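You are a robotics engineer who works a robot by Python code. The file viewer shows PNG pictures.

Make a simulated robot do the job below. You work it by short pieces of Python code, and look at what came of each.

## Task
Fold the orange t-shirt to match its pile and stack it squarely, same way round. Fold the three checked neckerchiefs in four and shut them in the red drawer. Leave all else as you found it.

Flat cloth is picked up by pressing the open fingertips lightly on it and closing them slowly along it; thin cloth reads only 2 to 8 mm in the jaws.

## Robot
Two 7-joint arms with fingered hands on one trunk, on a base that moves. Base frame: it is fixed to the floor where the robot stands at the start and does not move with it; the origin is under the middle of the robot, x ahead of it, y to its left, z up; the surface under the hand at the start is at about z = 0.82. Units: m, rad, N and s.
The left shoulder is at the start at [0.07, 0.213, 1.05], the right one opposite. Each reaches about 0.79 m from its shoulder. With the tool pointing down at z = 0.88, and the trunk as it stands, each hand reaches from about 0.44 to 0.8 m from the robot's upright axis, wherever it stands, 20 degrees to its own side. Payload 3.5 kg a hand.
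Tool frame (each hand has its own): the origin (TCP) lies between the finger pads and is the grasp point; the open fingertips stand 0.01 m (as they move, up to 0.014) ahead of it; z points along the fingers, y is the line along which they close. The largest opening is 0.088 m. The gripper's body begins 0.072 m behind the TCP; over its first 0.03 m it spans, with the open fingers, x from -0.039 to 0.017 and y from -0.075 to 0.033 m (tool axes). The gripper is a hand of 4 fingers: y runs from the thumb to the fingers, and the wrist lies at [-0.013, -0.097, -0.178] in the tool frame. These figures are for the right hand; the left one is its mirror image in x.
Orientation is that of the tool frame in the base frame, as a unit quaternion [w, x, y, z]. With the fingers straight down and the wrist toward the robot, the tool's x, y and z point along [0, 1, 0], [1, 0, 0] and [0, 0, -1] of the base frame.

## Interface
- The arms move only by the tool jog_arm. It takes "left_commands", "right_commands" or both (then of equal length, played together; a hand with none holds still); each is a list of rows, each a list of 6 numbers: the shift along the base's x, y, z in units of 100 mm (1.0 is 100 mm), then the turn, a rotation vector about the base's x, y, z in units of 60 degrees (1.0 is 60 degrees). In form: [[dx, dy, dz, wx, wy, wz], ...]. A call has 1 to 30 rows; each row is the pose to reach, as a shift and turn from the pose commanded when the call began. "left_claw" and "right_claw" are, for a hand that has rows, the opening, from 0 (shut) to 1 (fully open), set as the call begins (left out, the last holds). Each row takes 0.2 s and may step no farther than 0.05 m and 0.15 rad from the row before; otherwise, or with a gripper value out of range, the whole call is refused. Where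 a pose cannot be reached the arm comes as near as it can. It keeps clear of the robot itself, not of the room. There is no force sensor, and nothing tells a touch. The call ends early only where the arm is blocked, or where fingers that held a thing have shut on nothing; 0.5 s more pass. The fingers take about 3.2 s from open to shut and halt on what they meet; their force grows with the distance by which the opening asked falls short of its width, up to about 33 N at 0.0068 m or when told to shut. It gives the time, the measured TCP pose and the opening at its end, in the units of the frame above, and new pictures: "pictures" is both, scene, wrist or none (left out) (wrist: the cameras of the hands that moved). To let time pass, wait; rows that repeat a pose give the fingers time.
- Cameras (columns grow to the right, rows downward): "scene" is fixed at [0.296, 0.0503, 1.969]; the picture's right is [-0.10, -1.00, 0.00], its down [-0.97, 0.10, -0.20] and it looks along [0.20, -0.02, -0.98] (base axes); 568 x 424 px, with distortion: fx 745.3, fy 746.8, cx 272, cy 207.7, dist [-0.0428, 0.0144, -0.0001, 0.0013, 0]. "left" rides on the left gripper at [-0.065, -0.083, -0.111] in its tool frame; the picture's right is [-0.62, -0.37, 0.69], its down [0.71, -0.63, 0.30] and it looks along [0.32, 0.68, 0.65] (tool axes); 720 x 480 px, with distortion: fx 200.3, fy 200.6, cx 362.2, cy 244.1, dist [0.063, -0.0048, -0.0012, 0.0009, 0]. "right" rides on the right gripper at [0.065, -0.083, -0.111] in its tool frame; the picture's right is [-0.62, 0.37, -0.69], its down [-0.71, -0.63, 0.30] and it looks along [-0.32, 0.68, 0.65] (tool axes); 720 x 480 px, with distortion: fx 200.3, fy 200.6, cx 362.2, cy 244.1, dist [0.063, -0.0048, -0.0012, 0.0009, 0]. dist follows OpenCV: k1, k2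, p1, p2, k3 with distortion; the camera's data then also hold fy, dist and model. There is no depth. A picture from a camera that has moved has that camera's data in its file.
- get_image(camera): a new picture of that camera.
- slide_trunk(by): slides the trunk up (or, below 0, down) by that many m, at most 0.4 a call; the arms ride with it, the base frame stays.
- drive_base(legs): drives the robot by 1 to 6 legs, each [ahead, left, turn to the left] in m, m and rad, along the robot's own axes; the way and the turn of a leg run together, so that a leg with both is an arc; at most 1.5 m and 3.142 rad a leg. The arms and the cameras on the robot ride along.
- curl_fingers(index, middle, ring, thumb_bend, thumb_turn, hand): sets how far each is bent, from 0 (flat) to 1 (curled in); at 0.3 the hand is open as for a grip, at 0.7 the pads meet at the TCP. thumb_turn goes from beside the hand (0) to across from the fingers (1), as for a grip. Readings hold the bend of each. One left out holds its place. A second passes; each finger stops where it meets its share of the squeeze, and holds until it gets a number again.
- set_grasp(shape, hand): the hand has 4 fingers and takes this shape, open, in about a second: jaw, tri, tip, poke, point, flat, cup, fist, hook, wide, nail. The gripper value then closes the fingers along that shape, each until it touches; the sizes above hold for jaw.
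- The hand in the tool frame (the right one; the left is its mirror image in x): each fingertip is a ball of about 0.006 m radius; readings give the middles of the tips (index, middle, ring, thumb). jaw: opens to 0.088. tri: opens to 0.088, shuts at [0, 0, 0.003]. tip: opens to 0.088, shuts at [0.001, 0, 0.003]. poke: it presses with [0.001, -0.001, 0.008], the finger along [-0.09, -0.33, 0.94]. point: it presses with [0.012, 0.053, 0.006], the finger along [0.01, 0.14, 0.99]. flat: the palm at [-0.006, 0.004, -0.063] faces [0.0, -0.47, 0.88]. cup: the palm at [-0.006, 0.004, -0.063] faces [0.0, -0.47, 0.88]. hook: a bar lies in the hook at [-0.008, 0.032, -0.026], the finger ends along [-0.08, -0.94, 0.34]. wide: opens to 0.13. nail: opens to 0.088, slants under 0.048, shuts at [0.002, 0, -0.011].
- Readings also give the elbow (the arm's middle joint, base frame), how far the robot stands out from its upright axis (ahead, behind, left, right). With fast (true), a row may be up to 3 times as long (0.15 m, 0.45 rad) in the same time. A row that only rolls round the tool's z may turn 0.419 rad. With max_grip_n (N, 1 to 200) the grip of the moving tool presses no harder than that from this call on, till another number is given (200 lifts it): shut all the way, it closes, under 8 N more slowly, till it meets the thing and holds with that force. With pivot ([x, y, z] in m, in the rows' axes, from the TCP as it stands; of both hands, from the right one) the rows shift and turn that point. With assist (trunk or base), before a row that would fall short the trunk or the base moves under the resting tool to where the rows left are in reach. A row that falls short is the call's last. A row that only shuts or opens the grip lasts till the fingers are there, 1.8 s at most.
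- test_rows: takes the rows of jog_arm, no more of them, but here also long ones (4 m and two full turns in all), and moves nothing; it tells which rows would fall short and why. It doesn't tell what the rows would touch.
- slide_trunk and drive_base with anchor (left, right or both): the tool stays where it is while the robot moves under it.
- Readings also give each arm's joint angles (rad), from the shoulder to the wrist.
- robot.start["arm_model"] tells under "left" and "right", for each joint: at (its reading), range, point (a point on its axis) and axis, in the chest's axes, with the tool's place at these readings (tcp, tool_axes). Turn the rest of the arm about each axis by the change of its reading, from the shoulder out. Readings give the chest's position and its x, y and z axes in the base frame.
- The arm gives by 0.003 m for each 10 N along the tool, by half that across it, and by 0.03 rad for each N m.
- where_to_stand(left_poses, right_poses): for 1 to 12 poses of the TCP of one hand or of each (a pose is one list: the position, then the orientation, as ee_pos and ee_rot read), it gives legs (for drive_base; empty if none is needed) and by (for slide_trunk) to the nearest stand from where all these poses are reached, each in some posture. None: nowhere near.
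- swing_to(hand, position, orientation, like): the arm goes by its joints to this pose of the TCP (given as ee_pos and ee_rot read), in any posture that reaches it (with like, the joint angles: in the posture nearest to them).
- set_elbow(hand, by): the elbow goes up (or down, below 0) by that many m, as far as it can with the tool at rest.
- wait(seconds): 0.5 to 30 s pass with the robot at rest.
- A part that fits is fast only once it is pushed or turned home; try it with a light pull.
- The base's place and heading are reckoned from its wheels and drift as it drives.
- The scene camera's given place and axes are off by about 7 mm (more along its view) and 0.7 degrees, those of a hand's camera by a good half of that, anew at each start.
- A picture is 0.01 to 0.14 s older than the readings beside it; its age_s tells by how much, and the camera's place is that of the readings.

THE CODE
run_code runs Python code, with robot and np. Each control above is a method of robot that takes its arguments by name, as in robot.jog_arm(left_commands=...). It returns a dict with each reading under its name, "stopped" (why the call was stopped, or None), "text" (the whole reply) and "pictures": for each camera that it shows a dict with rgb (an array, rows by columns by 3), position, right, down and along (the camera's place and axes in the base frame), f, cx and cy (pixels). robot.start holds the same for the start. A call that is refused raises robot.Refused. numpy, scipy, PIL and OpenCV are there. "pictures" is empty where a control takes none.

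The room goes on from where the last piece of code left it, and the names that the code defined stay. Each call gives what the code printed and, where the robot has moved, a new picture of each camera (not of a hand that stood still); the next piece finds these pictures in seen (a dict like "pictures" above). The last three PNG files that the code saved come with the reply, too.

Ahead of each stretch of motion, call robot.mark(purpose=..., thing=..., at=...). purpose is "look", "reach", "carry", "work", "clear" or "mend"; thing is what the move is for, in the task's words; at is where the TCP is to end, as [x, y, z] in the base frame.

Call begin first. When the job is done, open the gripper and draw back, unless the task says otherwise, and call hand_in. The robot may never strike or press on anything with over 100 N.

Request:
begin()

```text
The code runs in /workdir/runs/start0.
clock: 0.0
left_ee_pos: [0.5108, 0.2523, 0.9697]
left_ee_rot: [0.0, 0.706, 0.708, -0.001]
left_gripper_width: 0.0876
left_shape: jaw
left_bend: [0.3, 0.3, 0.3, 0.3, 0.97]
left_fingertips: [[-0.0049, 0.0487, 0.0027], [0.0089, 0.0495, 0.0032], [0.0234, 0.0495, 0.0001], [-0.0001, -0.0493, 0.0004]]
left_joint angles: [2.646, 0.777, 0.703, 1.99, 0.948, -0.065, -0.468]
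left_elbow: [0.196, 0.4059, 1.2361]
right_ee_pos: [0.5229, -0.2036, 0.9424]
right_ee_rot: [0.001, 0.705, 0.709, 0.002]
right_gripper_width: 0.0876
right_shape: jaw
right_bend: [0.3, 0.3, 0.3, 0.3, 0.97]
right_fingertips: [[0.0049, 0.0493, 0.0022], [-0.0082, 0.0499, 0.0021], [-0.0229, 0.0504, 0.0003], [0.0008, -0.0499, 0.0008]]
right_joint angles: [2.656, 0.49, 0.501, 2.011, 0.651, -0.04, -0.251]
right_elbow: [0.2171, -0.34, 1.275]
trunk travel left (down, up): [-0.613, 0.227]
robot x, y, heading: [-0.0025, -0.0001, -0.005]
stands out: [0.59, 0.26, 0.48, 0.41]
chest position: [0.003, 0.0003, 1.0501]
chest axes: [[1.0, 0.0, -0.0028], [0.0, 1.0, -0.0003], [0.0028, 0.0003, 1.0]]
at 0 s; pictures: scene, right, left
```

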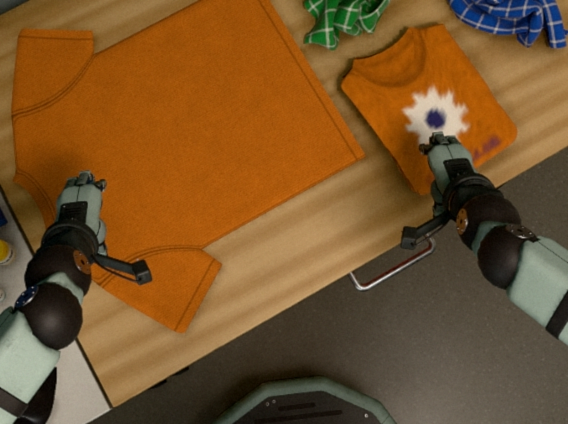

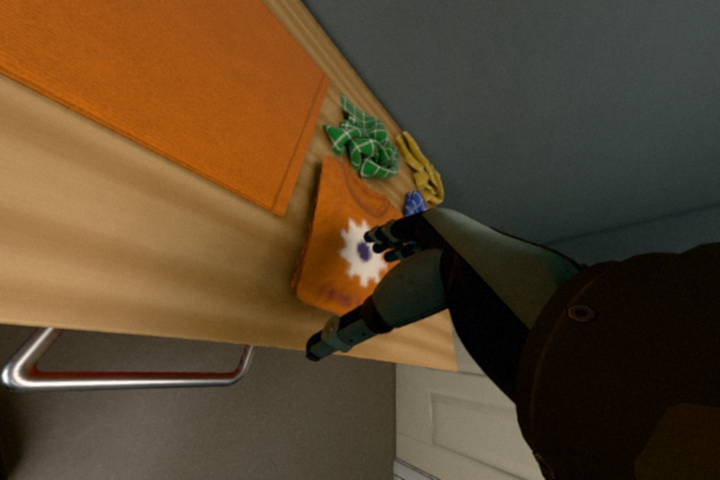

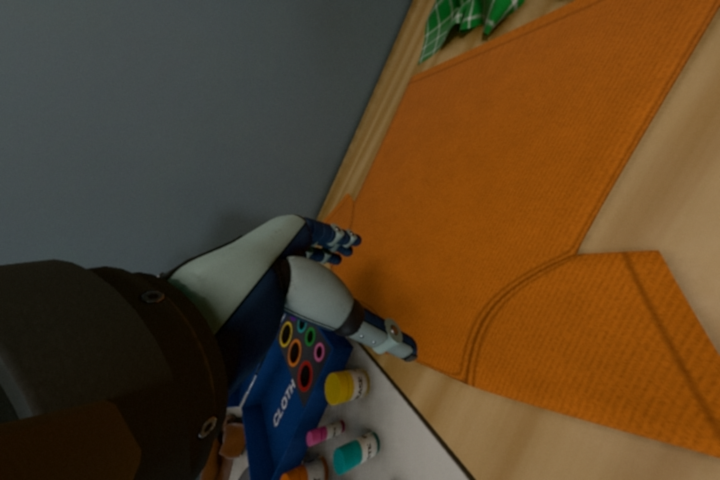

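```python
import cv2, json
from PIL import Image
print(robot.start.keys())
for k,v in robot.start.items():
    if k not in ('pictures',): print(k, v)
for c,p in robot.start['pictures'].items():
    print(c,{k:(v if k!='rgb' else v.shape) for k,v in p.items()})
def save(p,name,s=2,crop=None):
    im=p['rgb'] if isinstance(p,dict) else p
    if crop: im=im[crop[1]:crop[3],crop[0]:crop[2]]
    im=cv2.resize(im,None,fx=s,fy=s,interpolation=cv2.INTER_CUBIC)
    Image.fromarray(im).save(name)
P0=robot.start['pictures']
save(P0['scene'],'s.png',2.5)
save(P0['right'],'r.png',2)
save(P0['left'],'l.png',2)
print([m for m in dir(robot) if not m.startswith('_')])
```

```text
dict_keys(['stopped', 'text', 'clock', 'left_ee_pos', 'left_ee_rot', 'left_gripper_width', 'left_shape', 'left_bend', 'left_fingertips', 'left_joint angles', 'left_elbow', 'right_ee_pos', 'right_ee_rot', 'right_gripper_width', 'right_shape', 'right_bend', 'right_fingertips', 'right_joint angles', 'right_elbow', 'trunk travel left (down, up)', 'robot x, y, heading', 'stands out', 'chest position', 'chest axes', 'pictures', 'arm_model'])
stopped None
text clock: 0.0
left_ee_pos: [0.5108, 0.2523, 0.9697]
left_ee_rot: [0.0, 0.706, 0.708, -0.001]
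left_gripper_width: 0.0876
left_shape: jaw
left_bend: [0.3, 0.3, 0.3, 0.3, 0.97]
left_fingertips: [[-0.0049, 0.0487, 0.0027], [0.0089, 0.0495, 0.0032], [0.0234, 0.0495, 0.0001], [-0.0001, -0.0493, 0.0004]]
left_joint angles: [2.646, 0.777, 0.703, 1.99, 0.948, -0.065, -0.468]
left_elbow: [0.196, 0.4059, 1.2361]
right_ee_pos: [0.5229, -0.2036, 0.9424]
right_ee_rot: [0.001, 0.705, 0.709, 0.002]
right_gripper_width: 0.0876
right_shape: jaw
right_bend: [0.3, 0.3, 0.3, 0.3, 0.97]
right_fingertips: [[0.0049, 0.0493, 0.0022], [-0.0082, 0.0499, 0.0021], [-0.0229, 0.0504, 0.0003], [0.0008, -0.0499, 0.0008]]
right_joint angles: [2.656, 0.49, 0.501, 2.011, 0.651, -0.04, -0.251]
right_elbow: [0.2171, -0.34, 1.275]
trunk travel left (down, up): [-0.613, 0.227]
robot x, y, heading: [-0.0025, -0.0001, -0.005]
stands out: [0.59, 0.26, 0.48, 0.41]
chest position: [0.003, 0.0003, 1.0501]
chest axes: [[1.0, 0.0, -0.0028], [0.0, 1.0, -0.0003], [0.0028, 0.0003, 1.0]]
clock 0.0
left_ee_pos [0.5108, 0.2523, 0.9697]
left_ee_rot [0.0, 0.706, 0.708, -0.001]
left_gripper_width 0.0876
left_shape jaw
left_bend [0.3, 0.3, 0.3, 0.3, 0.97]
left_fingertips [[-0.0049, 0.0487, 0.0027], [0.0089, 0.0495, 0.0032], [0.0234, 0.0495, 0.0001], [-0.0001, -0.0493, 0.0004]]
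left_joint angles [2.646, 0.777, 0.703, 1.99, 0.948, -0.065, -0.468]
left_elbow [0.196, 0.4059, 1.2361]
right_ee_pos [0.5229, -0.2036, 0.9424]
right_ee_rot [0.001, 0.705, 0.709, 0.002]
right_gripper_width 0.0876
right_shape jaw
right_bend [0.3, 0.3, 0.3, 0.3, 0.97]
right_fingertips [[0.0049, 0.0493, 0.0022], [-0.0082, 0.0499, 0.0021], [-0.0229, 0.0504, 0.0003], [0.0008, -0.0499, 0.0008]]
right_joint angles [2.656, 0.49, 0.501, 2.011, 0.651, -0.04, -0.251]
right_elbow [0.2171, -0.34, 1.275]
trunk travel left (down, up) [-0.613, 0.227]
robot x, y, heading [-0.0025, -0.0001, -0.005]
stands out [0.59, 0.26, 0.48, 0.41]
chest position [0.003, 0.0003, 1.0501]
chest axes [[1.0, 0.0, -0.0028], [0.0, 1.0, -0.0003], [0.0028, 0.0003, 1.0]]
arm_model {'left': {'at': [2.64505, 0.77615, 0.70372, 1.9895, 0.94771, -0.0651, -0.46845], 'range': [[-1.15192, 2.96706], [-0.40143, 2.56563], [-2.56563, 2.56563], [0.03491, 2.51327], [-1.46608, 1.46608], [-2.00713, 2.00713], [-3.00197, 3.00197]], 'point': [[0.067, 0.1451, 0.0004], [0.067, 0.2126, 0.0004], [0.0969, 0.2746, 0.0561], [0.1924, 0.4059, 0.187], [0.3607, 0.2623, 0.1551], [0.4077, 0.2645, 0.1001], [0.4409, 0.2645, 0.0563]], 'axis': [[0.0, -1.0, -0.0003], [-0.8806, -0.0001, 0.4738], [-0.3381, -0.7003, -0.6287], [0.3168, 0.5443, -0.7767], [0.6693, 0.452, 0.5897], [0.3609, -0.8915, 0.2737], [-0.6046, -0.0002, 0.7965]], 'slides': [False, False, False, False, False, False, False], 'tcp': [0.5052, 0.2519, -0.0773], 'tool_axes': [[-0.0014, 1.0, -0.0009], [1.0, 0.0015, 0.0035], [0.0035, -0.0009, -1.0]]}, 'right': {'at': [2.65691, 0.49044, 0.50091, 2.0101, 0.65048, -0.03962, -0.25185], 'range': [[-1.15192, 2.96706], [-0.40143, 2.56563], [-2.56563, 2.56563], [0.03491, 2.51327], [-1.46608, 1.46608], [-2.00713, 2.00713], [-3.00197, 3.00197]], 'point':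 [[0.067, -0.1457, 0.0003], [0.067, -0.2132, 0.0003], [0.1032, -0.2549, 0.0695], [0.2131, -0.34, 0.225], [0.3731, -0.2178, 0.1279], [0.4193, -0.218, 0.0723], [0.4528, -0.2177, 0.0287]], 'axis': [[0.0, -1.0, -0.0003], [0.8861, 0.0001, -0.4634], [0.4088, -0.4713, 0.7815], [-0.2341, 0.7735, 0.5889], [-0.7451, 0.2463, -0.6198], [-0.1919, -0.9692, -0.1545], [0.6087, 0.0059, -0.7934]], 'slides': [False, False, False, False, False, False, False], 'tcp': [0.5176, -0.2043, -0.1046], 'tool_axes': [[-0.006, 1.0, 0.0029], [0.9999, 0.006, 0.0087], [0.0087, 0.0029, -1.0]]}}
scene {'position': array([0.296 , 0.0503, 1.969 ]), 'right': array([-0.0986, -0.9951,  0.    ]), 'down': array([-0.9741,  0.0965, -0.2045]), 'along': array([ 0.2035, -0.0202, -0.9789]), 'f': 745.3, 'cx': 272.0, 'cy': 207.7, 'fy': 746.8, 'dist': array([-0.0428,  0.0144, -0.0001,  0.0013,  0.    ]), 'model': 'radial', 'age_s': 0.03, 'rgb': (424, 568, 3)}
right {'position': array([ 0.4386, -0.1398,  1.0548]), 'right': array([ 0.3705, -0.6194,  0.6921]), 'down': array([-0.6243, -0.7178, -0.3083]), 'along': array([ 0.6877, -0.318 , -0.6526]), 'f': 200.3, 'cx': 362.2, 'cy': 244.1, 'fy': 200.6, 'dist': array([ 0.063 , -0.0048, -0.0012,  0.0009,  0.    ]), 'model': 'radial', 'age_s': 0.026, 'rgb': (480, 720, 3)}
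left {'position': array([0.4278, 0.1873, 1.0805]), 'right': array([-0.3684, -0.6213, -0.6916]), 'down': array([-0.6321,  0.7129, -0.3036]), 'along': array([ 0.6816,  0.3253, -0.6554]), 'f': 200.3, 'cx': 362.2, 'cy': 244.1, 'fy': 200.6, 'dist': array([ 0.063 , -0.0048, -0.0012,  0.0009,  0.    ]), 'model': 'radial', 'age_s': 0.024, 'rgb': (480, 720, 3)}
['Refused', 'start']
at 0 s; pictures: s.png, r.png, l.png
```

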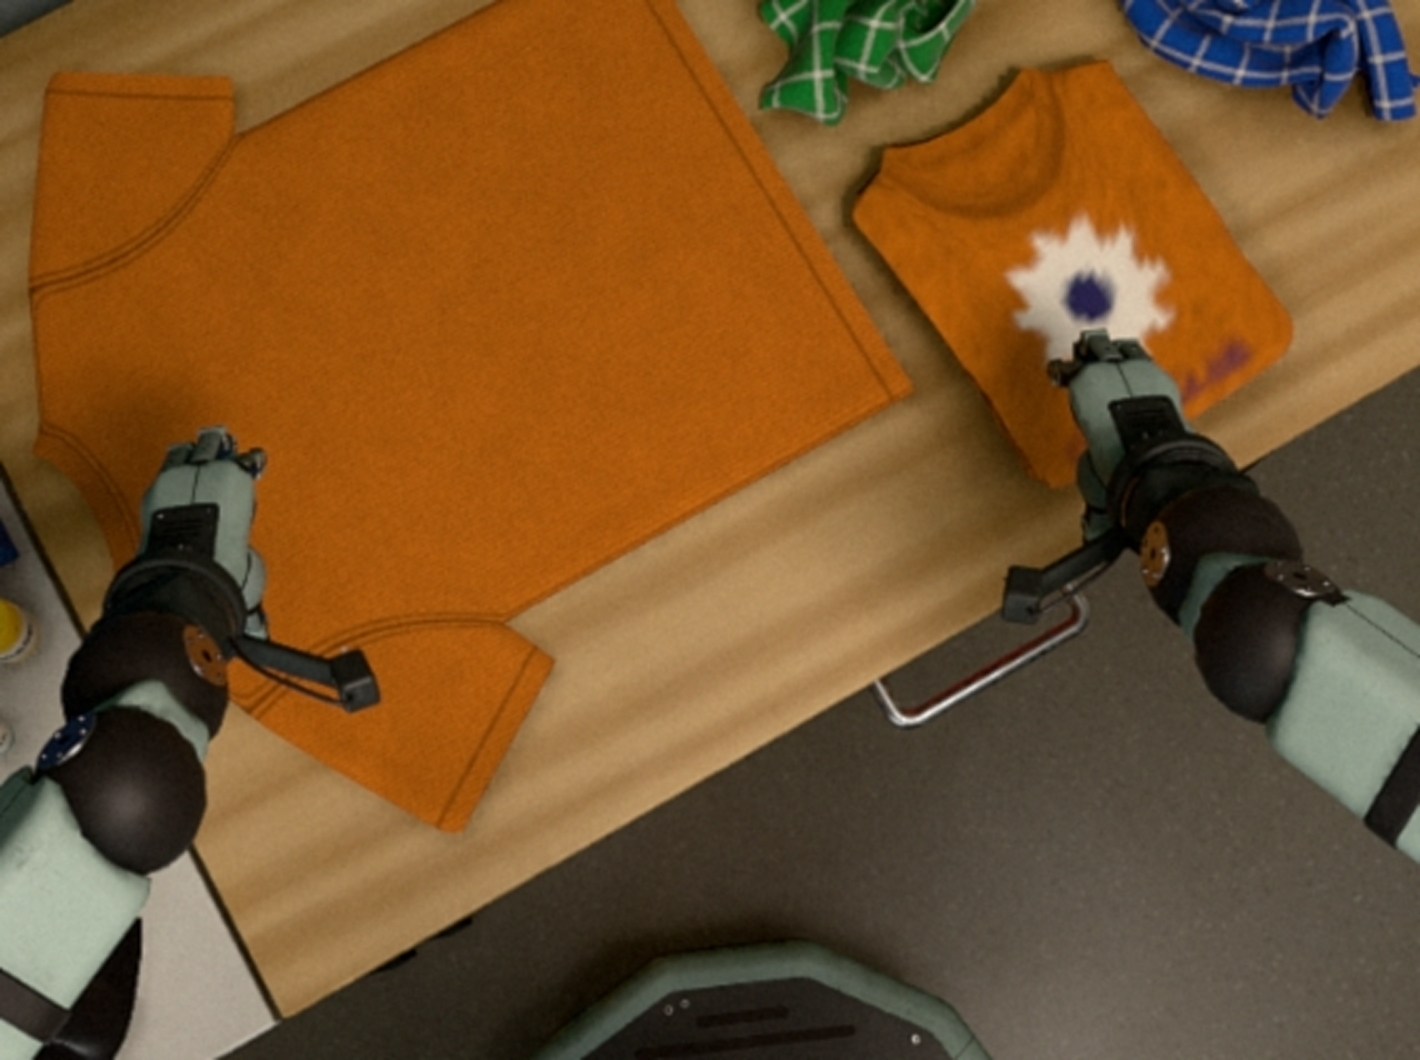

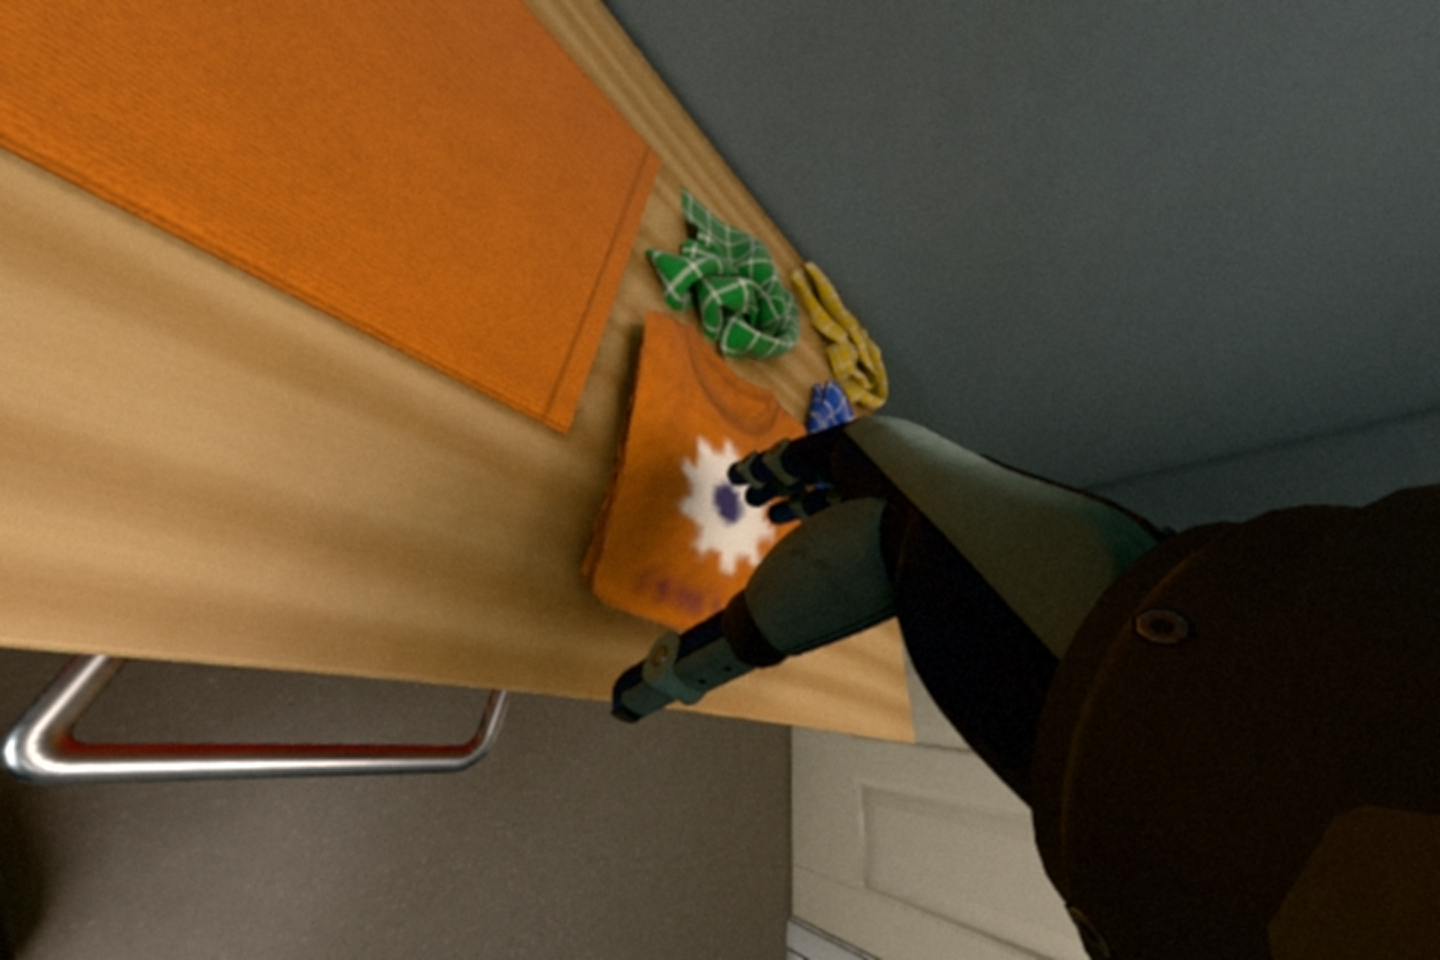

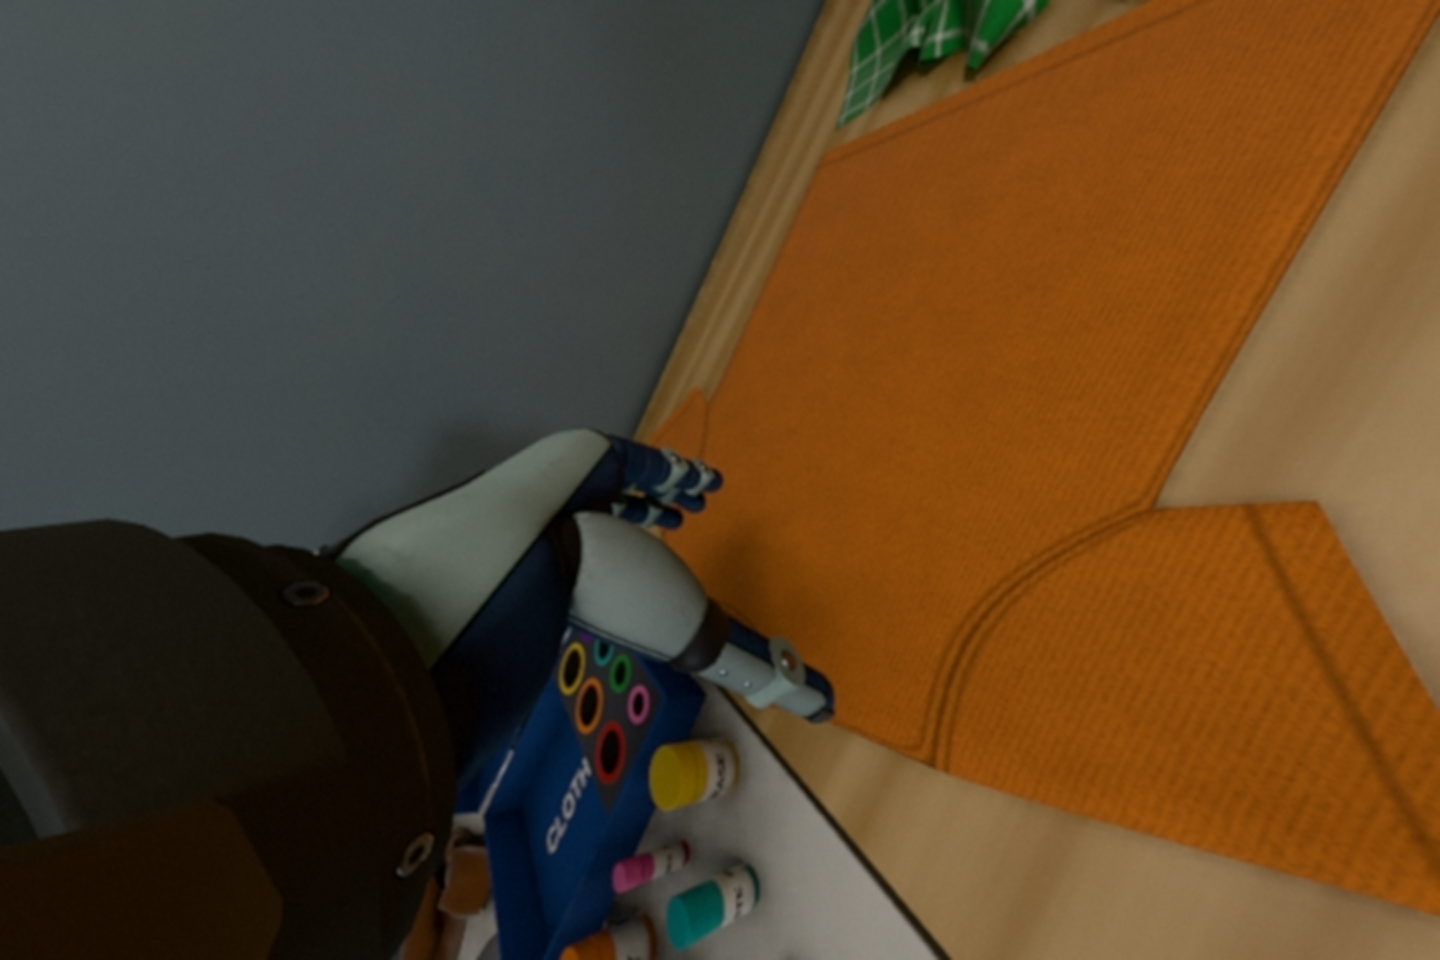

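```python
from scipy.spatial.transform import Rotation as Rot
def camK(p): return np.array([[p['f'],0,p['cx']],[0,p.get('fy',p['f']),p['cy']],[0,0,1.]])
def camR(p): return np.array([p['right'],p['down'],p['along']],float)
def proj(p,X):
    X=np.atleast_2d(np.array(X,float))
    c=(X-p['position'])@camR(p).T
    z=c[:,2]; x=c[:,0]/np.maximum(z,1e-6); y=c[:,1]/np.maximum(z,1e-6)
    k1,k2,p1,p2,k3=p['dist']
    r2=x*x+y*y
    rad=1+k1*r2+k2*r2**2+k3*r2**3
    xd=x*rad+2*p1*x*y+p2*(r2+2*x*x); yd=y*rad+p1*(r2+2*y*y)+2*p2*x*y
    uv=np.c_[p['f']*xd+p['cx'],p['fy']*yd+p['cy']]
    uv[(z<0.01)|(r2>7)]=-1000
    return uv
def ray(p,uv):
    uv=np.atleast_2d(np.array(uv,float))
    n=cv2.undistortPointsIter(uv.reshape(-1,1,2),camK(p),np.array(p['dist'],float),None,None,(cv2.TERM_CRITERIA_COUNT|cv2.TERM_CRITERIA_EPS,100,1e-9)).reshape(-1,2)
    d=np.c_[n,np.ones(len(n))]@camR(p)
    return d/np.linalg.norm(d,axis=1)[:,None]
def back(p,uv,z=0.82):
    d=ray(p,uv); t=(z-p['position'][2])/d[:,2]
    return p['position']+d*t[:,None]
def tri(obs):
    A=np.zeros((3,3));b=np.zeros(3)
    for p,uv in obs:
        d=ray(p,uv)[0]; M=np.eye(3)-np.outer(d,d); A+=M; b+=M@p['position']
    X=np.linalg.solve(A,b)
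    res=[np.linalg.norm(np.cross(X-p['position'],ray(p,uv)[0])) for p,uv in obs]
    return X,np.round(res,4)
np.set_printoptions(precision=4,suppress=True,linewidth=160)
S=P0['scene']
pts={'front edge L':(281,1018),'front edge R':(1419,368),'hem near':(912,390),'armpit near':(505,622),'armpit far':(237,135),'slv near a':(555,660),'slv near b':(460,833),'slv far a':(233,78),'slv far b':(53,72),'shoulder far':(29,290),'neck far':(36,452),'left edge':(0,465),'back':(0,38),'back2':(80,0),
'pile TL':(853,210),'pile TR':(1108,60),'pile BR':(1300,340),'pile BL':(1050,492)}
for k,v in pts.items(): print(k,back(S,(np.array(v)+.5)/2.5-.5)[0])
print(tri([(S,(np.array((912,390))+.5)/2.5-.5),(P0['right'],(np.array((567,433))+.5)/2-.5)]))
print(tri([(S,(np.array((505,622))+.5)/2.5-.5),(P0['left'],(np.array((1155,508))+.5)/2-.5)]))
print(tri([(S,(np.array((555,660))+.5)/2.5-.5),(P0['left'],(np.array((1317,501))+.5)/2-.5)]))
print(tri([(P0['right'],(np.array((661,160))+.5)/2-.5),(P0['left'],(np.array((823,153))+.5)/2-.5)]))
print('handle',tri([(P0['right'],(np.array((15,758))+.5)/2-.5),(S,(np.array((903,718))+.5)/2.5-.5)]))
print('handle',tri([(P0['right'],(np.array((478,758))+.5)/2-.5),(S,(np.array((1082,624))+.5)/2.5-.5)]))
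```

```text
front edge L [0.2554 0.2954 0.82  ]
front edge R [ 0.5873 -0.4565  0.82  ]
hem near [ 0.6046 -0.1289  0.82  ]
armpit near [0.4812 0.142  0.82  ]
armpit far [0.8222 0.2933 0.82  ]
slv near a [0.4544 0.113  0.82  ]
slv near b [0.3545 0.1798 0.82  ]
slv far a [0.8632 0.2941 0.82  ]
slv far b [0.8802 0.4145 0.82  ]
shoulder far [0.7286 0.434  0.82  ]
neck far [0.6195 0.4321 0.82  ]
left edge [0.6133 0.4555 0.82  ]
back [0.9088 0.4498 0.82  ]
back2 [0.9308 0.395  0.82  ]
pile TL [ 0.7293 -0.1057  0.82  ]
pile TR [ 0.8181 -0.2876  0.82  ]
pile BR [ 0.6133 -0.3827  0.82  ]
pile BL [ 0.5298 -0.2076  0.82  ]
(array([ 0.6062, -0.1316,  0.8182]), array([0.0025, 0.0025]))
(array([0.4772, 0.1402, 0.8412]), array([0.0005, 0.0005]))
(array([0.4531, 0.1121, 0.8345]), array([0.0007, 0.0007]))
(array([0.9275, 0.0103, 0.8249]), array([0.0044, 0.0044]))
handle (array([ 0.4007, -0.1052,  0.7689]), array([0.0017, 0.0017]))
handle (array([ 0.4502, -0.2241,  0.7924]), array([0.0028, 0.0028]))
at 0 s; pictures: none, as the robot has not moved
```

```python
TH=np.arctan2(0.5873-0.2554,0.2954+0.4565); print(np.degrees(TH))
def Rz(t): return np.array([[np.cos(t),-np.sin(t),0],[np.sin(t),np.cos(t),0],[0,0,1]])
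def T2B(P): return np.array(P,float)@Rz(TH).T
def B2T(P): return np.array(P,float)@Rz(TH)
def ortho(p,a0=0.2,a1=1.1,l0=-1.2,l1=0.3,z=0.82,res=0.001,grid=0.05,name=None,gain=1.0,marks=None):
    A=np.arange(a1,a0,-res);L=np.arange(l1,l0,-res)
    LL,AA=np.meshgrid(L,A)
    X=T2B(np.c_[AA.ravel(),LL.ravel(),np.full(AA.size,z)])
    uv=proj(p,X).astype(np.float32).reshape(AA.shape+(2,))
    im=cv2.remap(p['rgb'],uv[...,0],uv[...,1],cv2.INTER_CUBIC)
    im=np.clip(im*float(gain),0,255).astype(np.uint8)
    if grid:
        ov=im.copy()
        for a in np.arange(np.ceil(a0/grid-1e-6)*grid,a1,grid):
            r=int(round((a1-a)/res)); cv2.line(ov,(0,r),(im.shape[1],r),(255,255,255),1)
        for l in np.arange(np.ceil(l0/grid-1e-6)*grid,l1,grid):
            c=int(round((l1-l)/res)); cv2.line(ov,(c,0),(c,im.shape[0]),(255,255,255),1)
        im=cv2.addWeighted(ov,0.25,im,0.75,0)
        for a in np.arange(np.ceil(a0/grid-1e-6)*grid,a1,grid):
            r=int(round((a1-a)/res)); cv2.putText(im,'%.2f'%a,(2,r-2),0,0.4,(0,255,255),1,cv2.LINE_AA)
        for l in np.arange(np.ceil(l0/grid-1e-6)*grid,l1,grid):
            c=int(round((l1-l)/res)); cv2.putText(im,'%.2f'%l,(c-15,12),0,0.38,(0,255,255),1,cv2.LINE_AA)
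    if marks is not None:
        for m in marks:
            cv2.drawMarker(im,(int(round((l1-m[1])/res)),int(round((a1-m[0])/res))),(255,0,255),cv2.MARKER_CROSS,12,1)
    if name: Image.fromarray(im).save(name)
    return im
ortho(S,name='s.png');ortho(P0['right'],name='r.png');ortho(P0['left'],name='l.png',l0=-0.9,l1=0.6);
for k,v in pts.items(): print(k,B2T(back(S,(np.array(v)+.5)/2.5-.5)[0]))
```

```text
23.817386503956335
front edge L [0.353  0.1671 0.82  ]
front edge R [ 0.353  -0.6548  0.82  ]
hem near [ 0.5011 -0.3621  0.82  ]
armpit near [ 0.4975 -0.0644  0.82  ]
armpit far [ 0.8706 -0.0637  0.82  ]
slv near a [ 0.4613 -0.0801  0.82  ]
slv near b [0.3969 0.0214 0.82  ]
slv far a [ 0.9084 -0.0795  0.82  ]
slv far b [0.9726 0.0237 0.82  ]
shoulder far [0.8418 0.1028 0.82  ]
neck far [0.7413 0.1452 0.82  ]
left edge [0.745 0.169 0.82 ]
back [1.013  0.0445 0.82  ]
back2 [ 1.0111 -0.0145  0.82  ]
pile TL [ 0.6245 -0.3912  0.82  ]
pile TR [ 0.6322 -0.5935  0.82  ]
pile BR [ 0.4066 -0.5978  0.82  ]
pile BL [ 0.4008 -0.4039  0.82  ]
at 0 s; pictures: s.png, r.png, l.png
```

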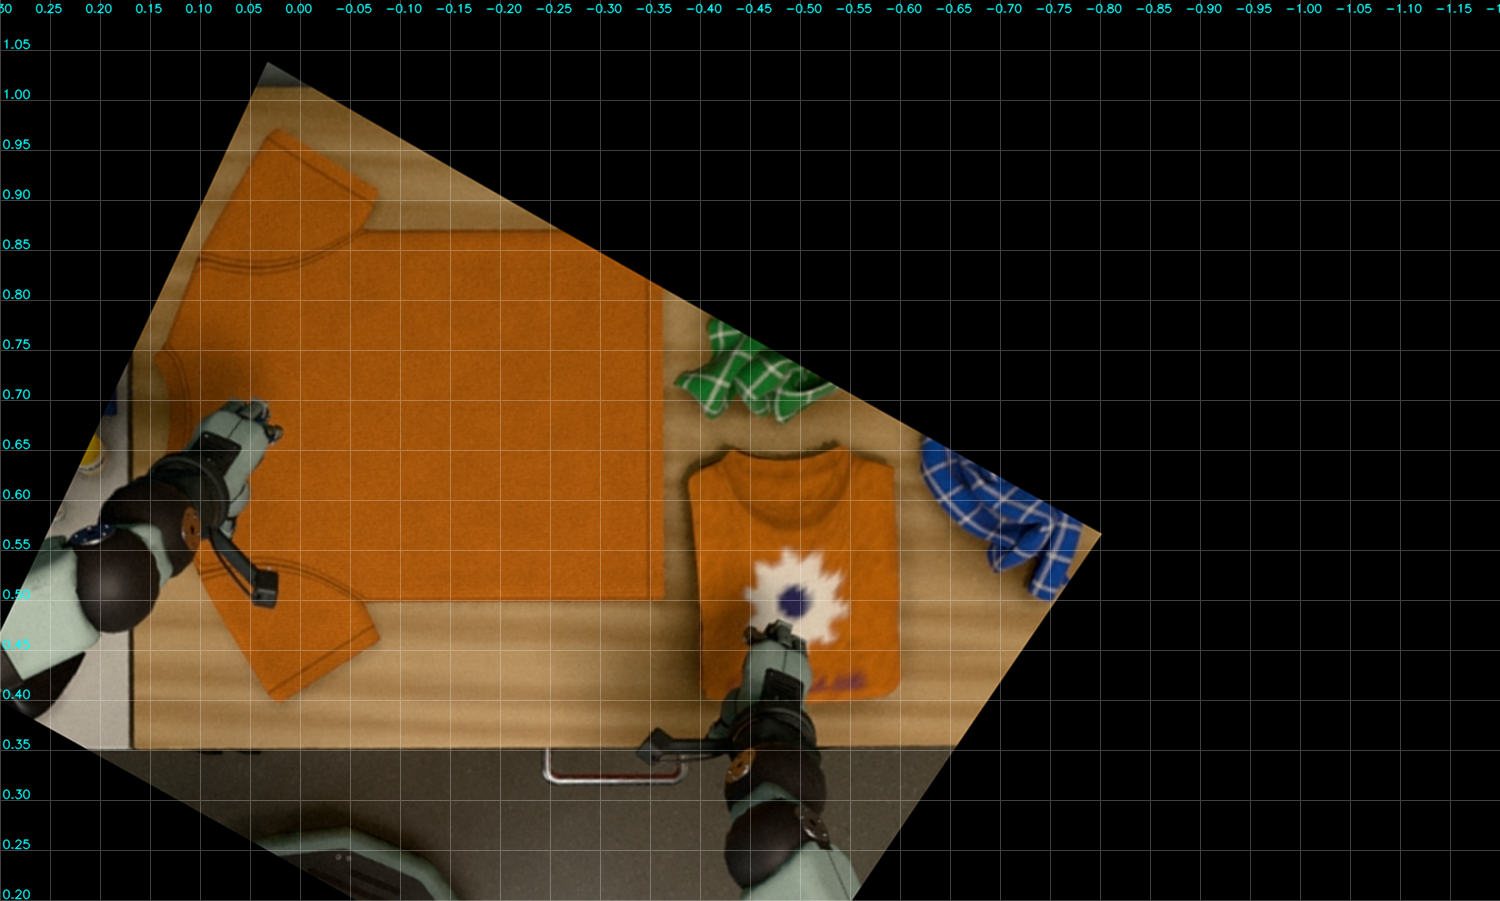

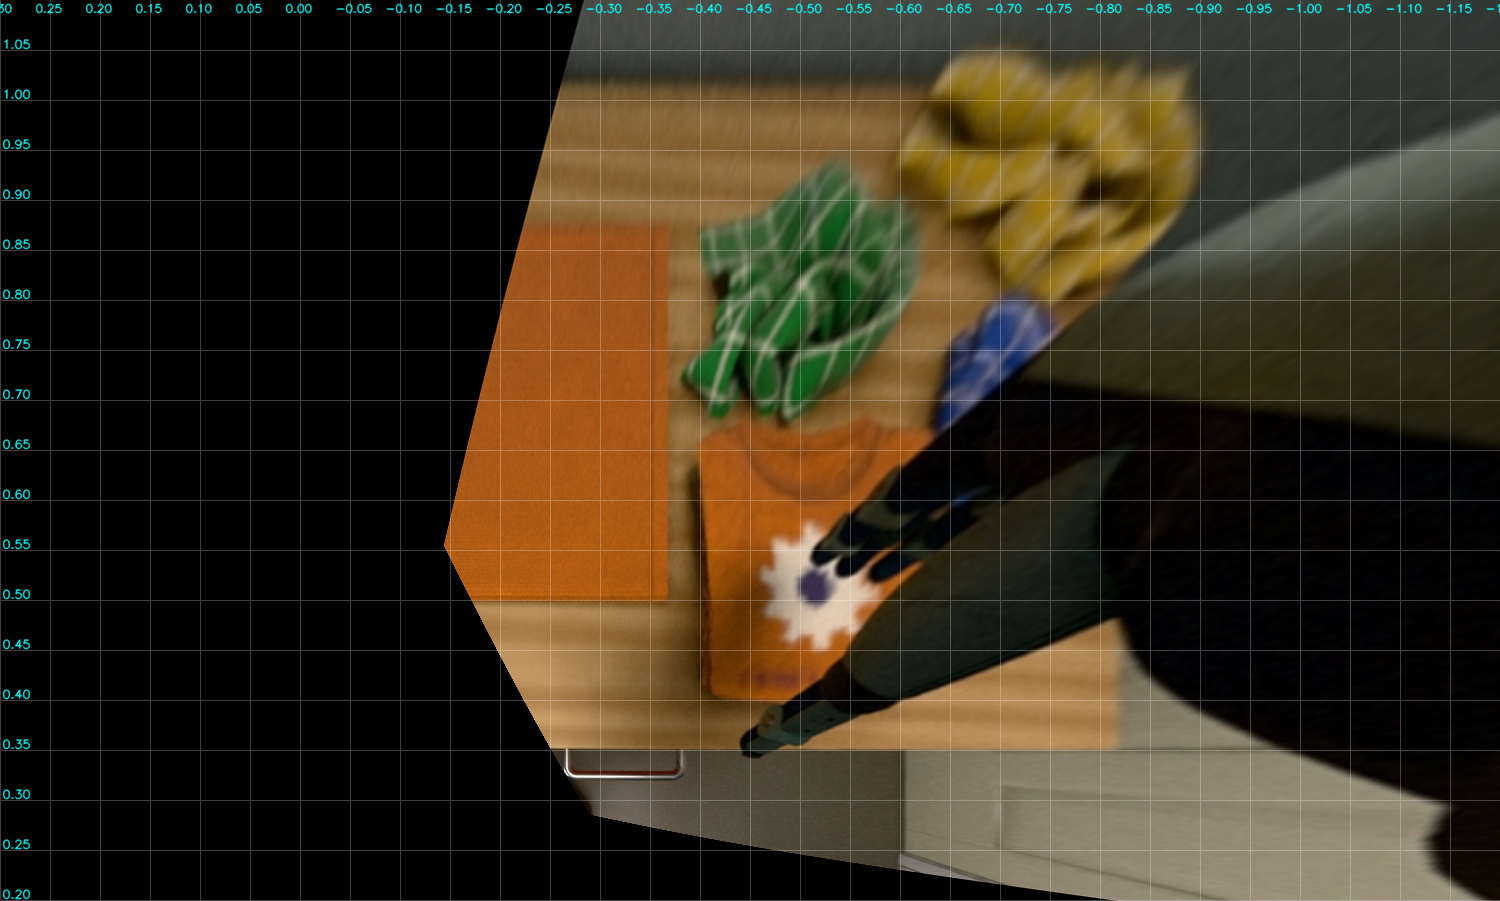

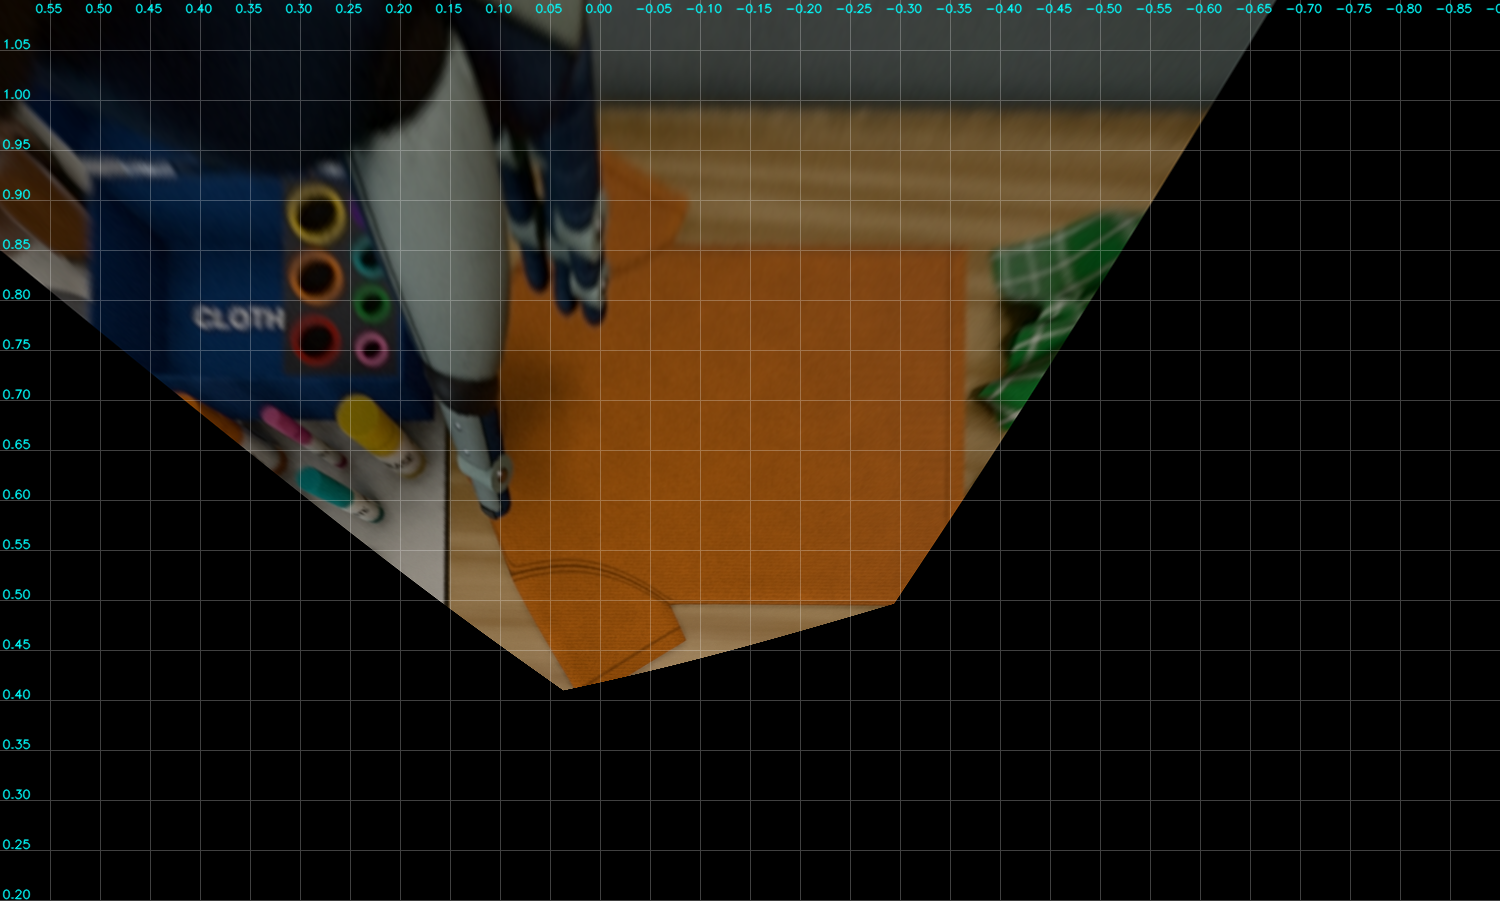

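```python
AM=robot.start['arm_model']
from scipy.optimize import least_squares
def fk(side,q,pts=False):
    m=AM[side]; R=np.eye(3); t=np.zeros(3); J=[]
    for i in range(7):
        ax=np.array(m['axis'][i]); ax=ax/np.linalg.norm(ax); p=np.array(m['point'][i])
        J.append(R@p+t)
        Ri=Rot.from_rotvec(ax*(q[i]-m['at'][i])).as_matrix()
        t=R@(p-Ri@p)+t; R=R@Ri
    tcp=R@np.array(m['tcp'])+t; Rt=R@np.array(m['tool_axes']).T
    return (tcp,Rt,np.array(J)) if pts else (tcp,Rt)
def ik(side,p,R,q0=None,w=0.002):
    m=AM[side]; q0=np.array(m['at'] if q0 is None else q0); lo,hi=np.array(m['range']).T
    def f(q):
        t,Rt=fk(side,q)
        return np.r_[t-p,0.2*Rot.from_matrix(Rt@R.T).as_rotvec(),w*(q-q0)]
    s=least_squares(f,np.clip(q0,lo+.03,hi-.03),bounds=(lo+.02,hi-.02),max_nfev=60)
    return s.x,np.linalg.norm(s.fun[:6])
RD=np.array([[0,1,0],[1,0,0],[0,0,-1.]])
for s in ('left','right'):
    t,R,J=fk(s,AM[s]['at'],True); print(np.linalg.norm(np.diff(J,axis=0),axis=1), (J-t)@R)
for zc in (1.05,1.15,1.25):
  for yaw in (0,-45,-90,45):
    ok=[]
    for x in np.arange(0.15,0.86,0.025):
        q,e=ik('left',np.array([x,0.17,0.83-zc]),Rz(np.radians(yaw))@RD)
        if e<0.002: ok.append(round(x,3))
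    print(zc,yaw,ok[:1],ok[-1:],len(ok))
```

```text
[0.0675 0.0885 0.2086 0.2235 0.0724 0.055 ] [[-0.1063 -0.4381 -0.0791]
 [-0.0388 -0.438  -0.0792]
 [ 0.0232 -0.4078 -0.1348]
 [ 0.1542 -0.3116 -0.2655]
 [ 0.0104 -0.1437 -0.2329]
 [ 0.0126 -0.0969 -0.1778]
 [ 0.0126 -0.0638 -0.1338]]
[0.0675 0.0885 0.2086 0.2235 0.0723 0.055 ] [[ 0.0616 -0.4493 -0.1087]
 [-0.0059 -0.4497 -0.1088]
 [-0.0476 -0.4131 -0.1779]
 [-0.1329 -0.3024 -0.3326]
 [-0.012  -0.1425 -0.2338]
 [-0.0126 -0.0968 -0.1778]
 [-0.0126 -0.0637 -0.1339]]
1.05 0 [np.float64(0.4)] [np.float64(0.75)] 15
1.05 -45 [np.float64(0.375)] [np.float64(0.7)] 14
1.05 -90 [np.float64(0.3)] [np.float64(0.625)] 14
1.05 45 [np.float64(0.375)] [np.float64(0.725)] 15
1.15 0 [np.float64(0.375)] [np.float64(0.725)] 15
1.15 -45 [np.float64(0.325)] [np.float64(0.7)] 16
1.15 -90 [np.float64(0.25)] [np.float64(0.625)] 16
1.15 45 [np.float64(0.325)] [np.float64(0.7)] 16
1.25 0 [np.float64(0.15)] [np.float64(0.7)] 23
1.25 -45 [np.float64(0.15)] [np.float64(0.65)] 21
1.25 -90 [np.float64(0.15)] [np.float64(0.575)] 18
1.25 45 [np.float64(0.275)] [np.float64(0.675)] 17
at 0 s; pictures: none, as the robot has not moved
```

```python
from scipy.interpolate import PchipInterpolator
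def q2R(q): return Rot.from_quat([q[1],q[2],q[3],q[0]]).as_matrix()
def R2q(R):
    q=Rot.from_matrix(R).as_quat(); return [float(q[3]),float(q[0]),float(q[1]),float(q[2])]
ST={'r':robot.start}; CMD={}
def sync(sides=('left','right')):
    for s in sides: CMD[s]=(np.array(ST['r'][s+'_ee_pos'],float),q2R(ST['r'][s+'_ee_rot']))
sync()
def TR(yaw=0,pitch=0,roll=0):
    # tool orientation in base frame; yaw about z in table frame; pitch>0: fingers lean along tool y; roll>0: fingers lean along tool x
    return Rz(TH+np.radians(yaw))@RD@Rot.from_euler('x',-pitch,degrees=True).as_matrix()@Rot.from_euler('y',roll,degrees=True).as_matrix()
def baseT():
    x,y,h=ST['r']['robot x, y, heading']; p=B2T([x,y,0]); return np.array([p[0],p[1],np.degrees(h-TH)])
def rep(r=None,tips=False):
    r=r or ST['r']
    print('t=%.1f stopped=%s base'%(r['clock'],r['stopped']),baseT(),'chest z',r['chest position'][2])
    for s in ('left','right'):
        p=B2T(r[s+'_ee_pos']); e=B2T(np.array(r[s+'_ee_pos'])-CMD[s][0])
        er=B2T(Rot.from_matrix(q2R(r[s+'_ee_rot'])@CMD[s][1].T).as_rotvec())
        print(' ',s,p,'err',e,'rerr',np.round(er,3),'w',r[s+'_gripper_width'],'q',r[s+'_joint angles'])
        if tips: print('     bend',r[s+'_bend'],'tipsT',np.round(B2T(np.array(r[s+'_fingertips'])@q2R(r[s+'_ee_rot']).T+r[s+'_ee_pos']),4).tolist())
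def mark(purpose,thing,atT): robot.mark(purpose=purpose,thing=thing,at=[float(v) for v in T2B(atT)])
def leg_to(a,l,hdeg):
    x,y,h=ST['r']['robot x, y, heading']; g=T2B([a,l,0]); d=Rz(-h)@(g-[x,y,0]); t=TH+np.radians(hdeg)-h
    V=np.eye(2) if abs(t)<1e-4 else np.array([[np.sin(t),-(1-np.cos(t))],[1-np.cos(t),np.sin(t)]])/t
    v=np.linalg.solve(V,d[:2]); return [float(v[0]),float(v[1]),float(t)]
def drive(a,l,hdeg,**k):
    r=robot.drive_base(legs=[leg_to(a,l,hdeg)],**k); ST['r']=r; sync(); rep(); return r
def trunk(by,**k):
    r=robot.slide_trunk(by=float(by),**k); ST['r']=r; sync(); rep(); return r
def plan(L=None,R=None,v=0.035,w=0.11,ease=True,n=None):
    # L,R: lists of (posT, Rbase or None); same length; smooth path through the waypoints
    W={s:x for s,x in (('left',L),('right',R)) if x is not None}
    P={};Q={}
    for s,x in W.items():
        p=[CMD[s][0]];q=[CMD[s][1]]
        for pt,Rm in x:
            p.append(T2B(pt) if pt is not None else p[-1]); q.append(Rm if Rm is not None else q[-1])
        P[s]=np.array(p); Q[s]=q
    m=len(next(iter(P.values())))
    dt=np.array([max(max(np.linalg.norm(P[s][i+1]-P[s][i])/v,Rot.from_matrix(Q[s][i+1]@Q[s][i].T).magnitude()/w) for s in W) for i in range(m-1)])
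    dt=np.maximum(dt,0.3); t=np.r_[0,np.cumsum(dt)]
    N=n or max(1,int(np.ceil(t[-1]*(1.2 if ease else 1))))
    while True:
        u=np.arange(1,N+1)/N
        if ease:
            e=0.17; f=np.where(u<e,u*u/(2*e),np.where(u>1-e,(1-e)-(1-u)**2/(2*e),u-e/2))/(1-e)
        else: f=u
        tt=np.clip(f,0,1)*t[-1]; out={}; ok=True
        for s in W:
            pp=PchipInterpolator(t,P[s])(tt) if m>2 else P[s][0]+np.outer(tt/t[-1],P[s][1]-P[s][0])
            from scipy.spatial.transform import Slerp
            rr=Slerp(t,Rot.from_matrix(np.array(Q[s])))(tt)
            out[s]=[(pp[i],rr[i].as_matrix()) for i in range(N)]
            al=[CMD[s]]+out[s]
            for i in range(N):
                if np.linalg.norm(al[i+1][0]-al[i][0])>0.049 or Rot.from_matrix(al[i+1][1]@al[i][1].T).magnitude()>0.147: ok=False
        if ok: return out
        N+=1
def rows(s,poses):
    p0,R0=CMD[s]
    return [[float(x) for x in np.r_[(p-p0)/0.1,Rot.from_matrix(Rm@R0.T).as_rotvec()/(np.pi/3)]] for p,Rm in poses]
def run(out,lc=None,rc=None,hold=0,pictures=None,quiet=False,tips=False,**k):
    out={s:list(x)+[x[-1]]*hold for s,x in out.items()}
    N=len(next(iter(out.values()))); nc=int(np.ceil(N/30)); sz=int(np.ceil(N/nc))
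    for i in range(0,N,sz):
        kw=dict(k)
        for s in out: kw[s+'_commands']=rows(s,out[s][i:i+sz])
        if lc is not None and 'left' in out: kw['left_claw']=float(lc)
        if rc is not None and 'right' in out: kw['right_claw']=float(rc)
        if pictures and i+sz>=N: kw['pictures']=pictures
        r=robot.jog_arm(**kw); ST['r']=r
        for s in out: CMD[s]=out[s][i:i+sz][-1]
        if r['stopped']:
            print('STOPPED',r['text']); rep(tips=tips); sync(tuple(out)); return r
    if not quiet: rep(tips=tips)
    return r
def go(L=None,R=None,v=0.035,w=0.11,ease=True,n=None,**k): return run(plan(L,R,v,w,ease,n),**k)
def test(L=None,R=None,**k):
    out=plan(L,R,**k); N=len(next(iter(out.values())))
    idx=np.unique(np.round(np.linspace(0,N-1,min(N,30))).astype(int))
    r=robot.test_rows(**{s+'_commands':rows(s,[out[s][i] for i in idx]) for s in out}); print(N,'rows:',r['text']); return r
mark('reach','orange t-shirt',[0.44,0.0,0.95])
r=drive(-0.04,-0.18,0)
print(r['text'])
S=r['pictures']['scene']; print(S['position'],S['right'])
ortho(S,name='s.png',l0=-0.9,l1=0.4);
```

```text
t=1.8 stopped=None base [-0.0385 -0.1824  1.1063] chest z 1.0501
  left [0.4694 0.081  0.9694] err [0. 0. 0.] rerr [0. 0. 0.] w 0.0876 q [2.646, 0.775, 0.703, 1.988, 0.948, -0.066, -0.468]
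  right [ 0.4894 -0.3751  0.9432] err [0. 0. 0.] rerr [0. 0. 0.] w 0.0878 q [2.656, 0.49, 0.501, 2.011, 0.651, -0.04, -0.251]
clock: 1.8
left_ee_pos: [0.3967, 0.2636, 0.9694]
left_ee_rot: [0.001, 0.538, 0.843, -0.002]
left_gripper_width: 0.0876
left_shape: jaw
left_bend: [0.3, 0.3, 0.3, 0.3, 0.97]
left_fingertips: [[-0.0049, 0.0487, 0.0027], [0.0089, 0.0495, 0.0032], [0.0234, 0.0495, 0.0001], [-0.0001, -0.0493, 0.0004]]
left_joint angles: [2.646, 0.775, 0.703, 1.988, 0.948, -0.066, -0.468]
left_elbow: [0.0469, 0.2699, 1.2371]
right_ee_pos: [0.5992, -0.1455, 0.9432]
right_ee_rot: [0.0, 0.536, 0.844, 0.001]
right_gripper_width: 0.0878
right_shape: jaw
right_bend: [0.3, 0.3, 0.3, 0.3, 0.97]
right_fingertips: [[0.0049, 0.0493, 0.0022], [-0.0082, 0.0499, 0.0021], [-0.0229, 0.0504, 0.0003], [0.0008, -0.0499, 0.0008]]
right_joint angles: [2.656, 0.49, 0.501, 2.011, 0.651, -0.04, -0.251]
right_elbow: [0.379, -0.3979, 1.2751]
trunk travel left (down, up): [-0.613, 0.227]
robot x, y, heading: [0.0384, -0.1824, 0.435]
stands out: [0.59, 0.26, 0.48, 0.41]
chest position: [0.0416, -0.1781, 1.0501]
chest axes: [[0.9078, 0.4195, -0.0026], [-0.4195, 0.9078, -0.0021], [0.0015, 0.003, 1.0]]
[0.296  0.0503 1.969 ] [-0.0986 -0.9951  0.    ]
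at 2 s; pictures: scene, right, left, s.png
```

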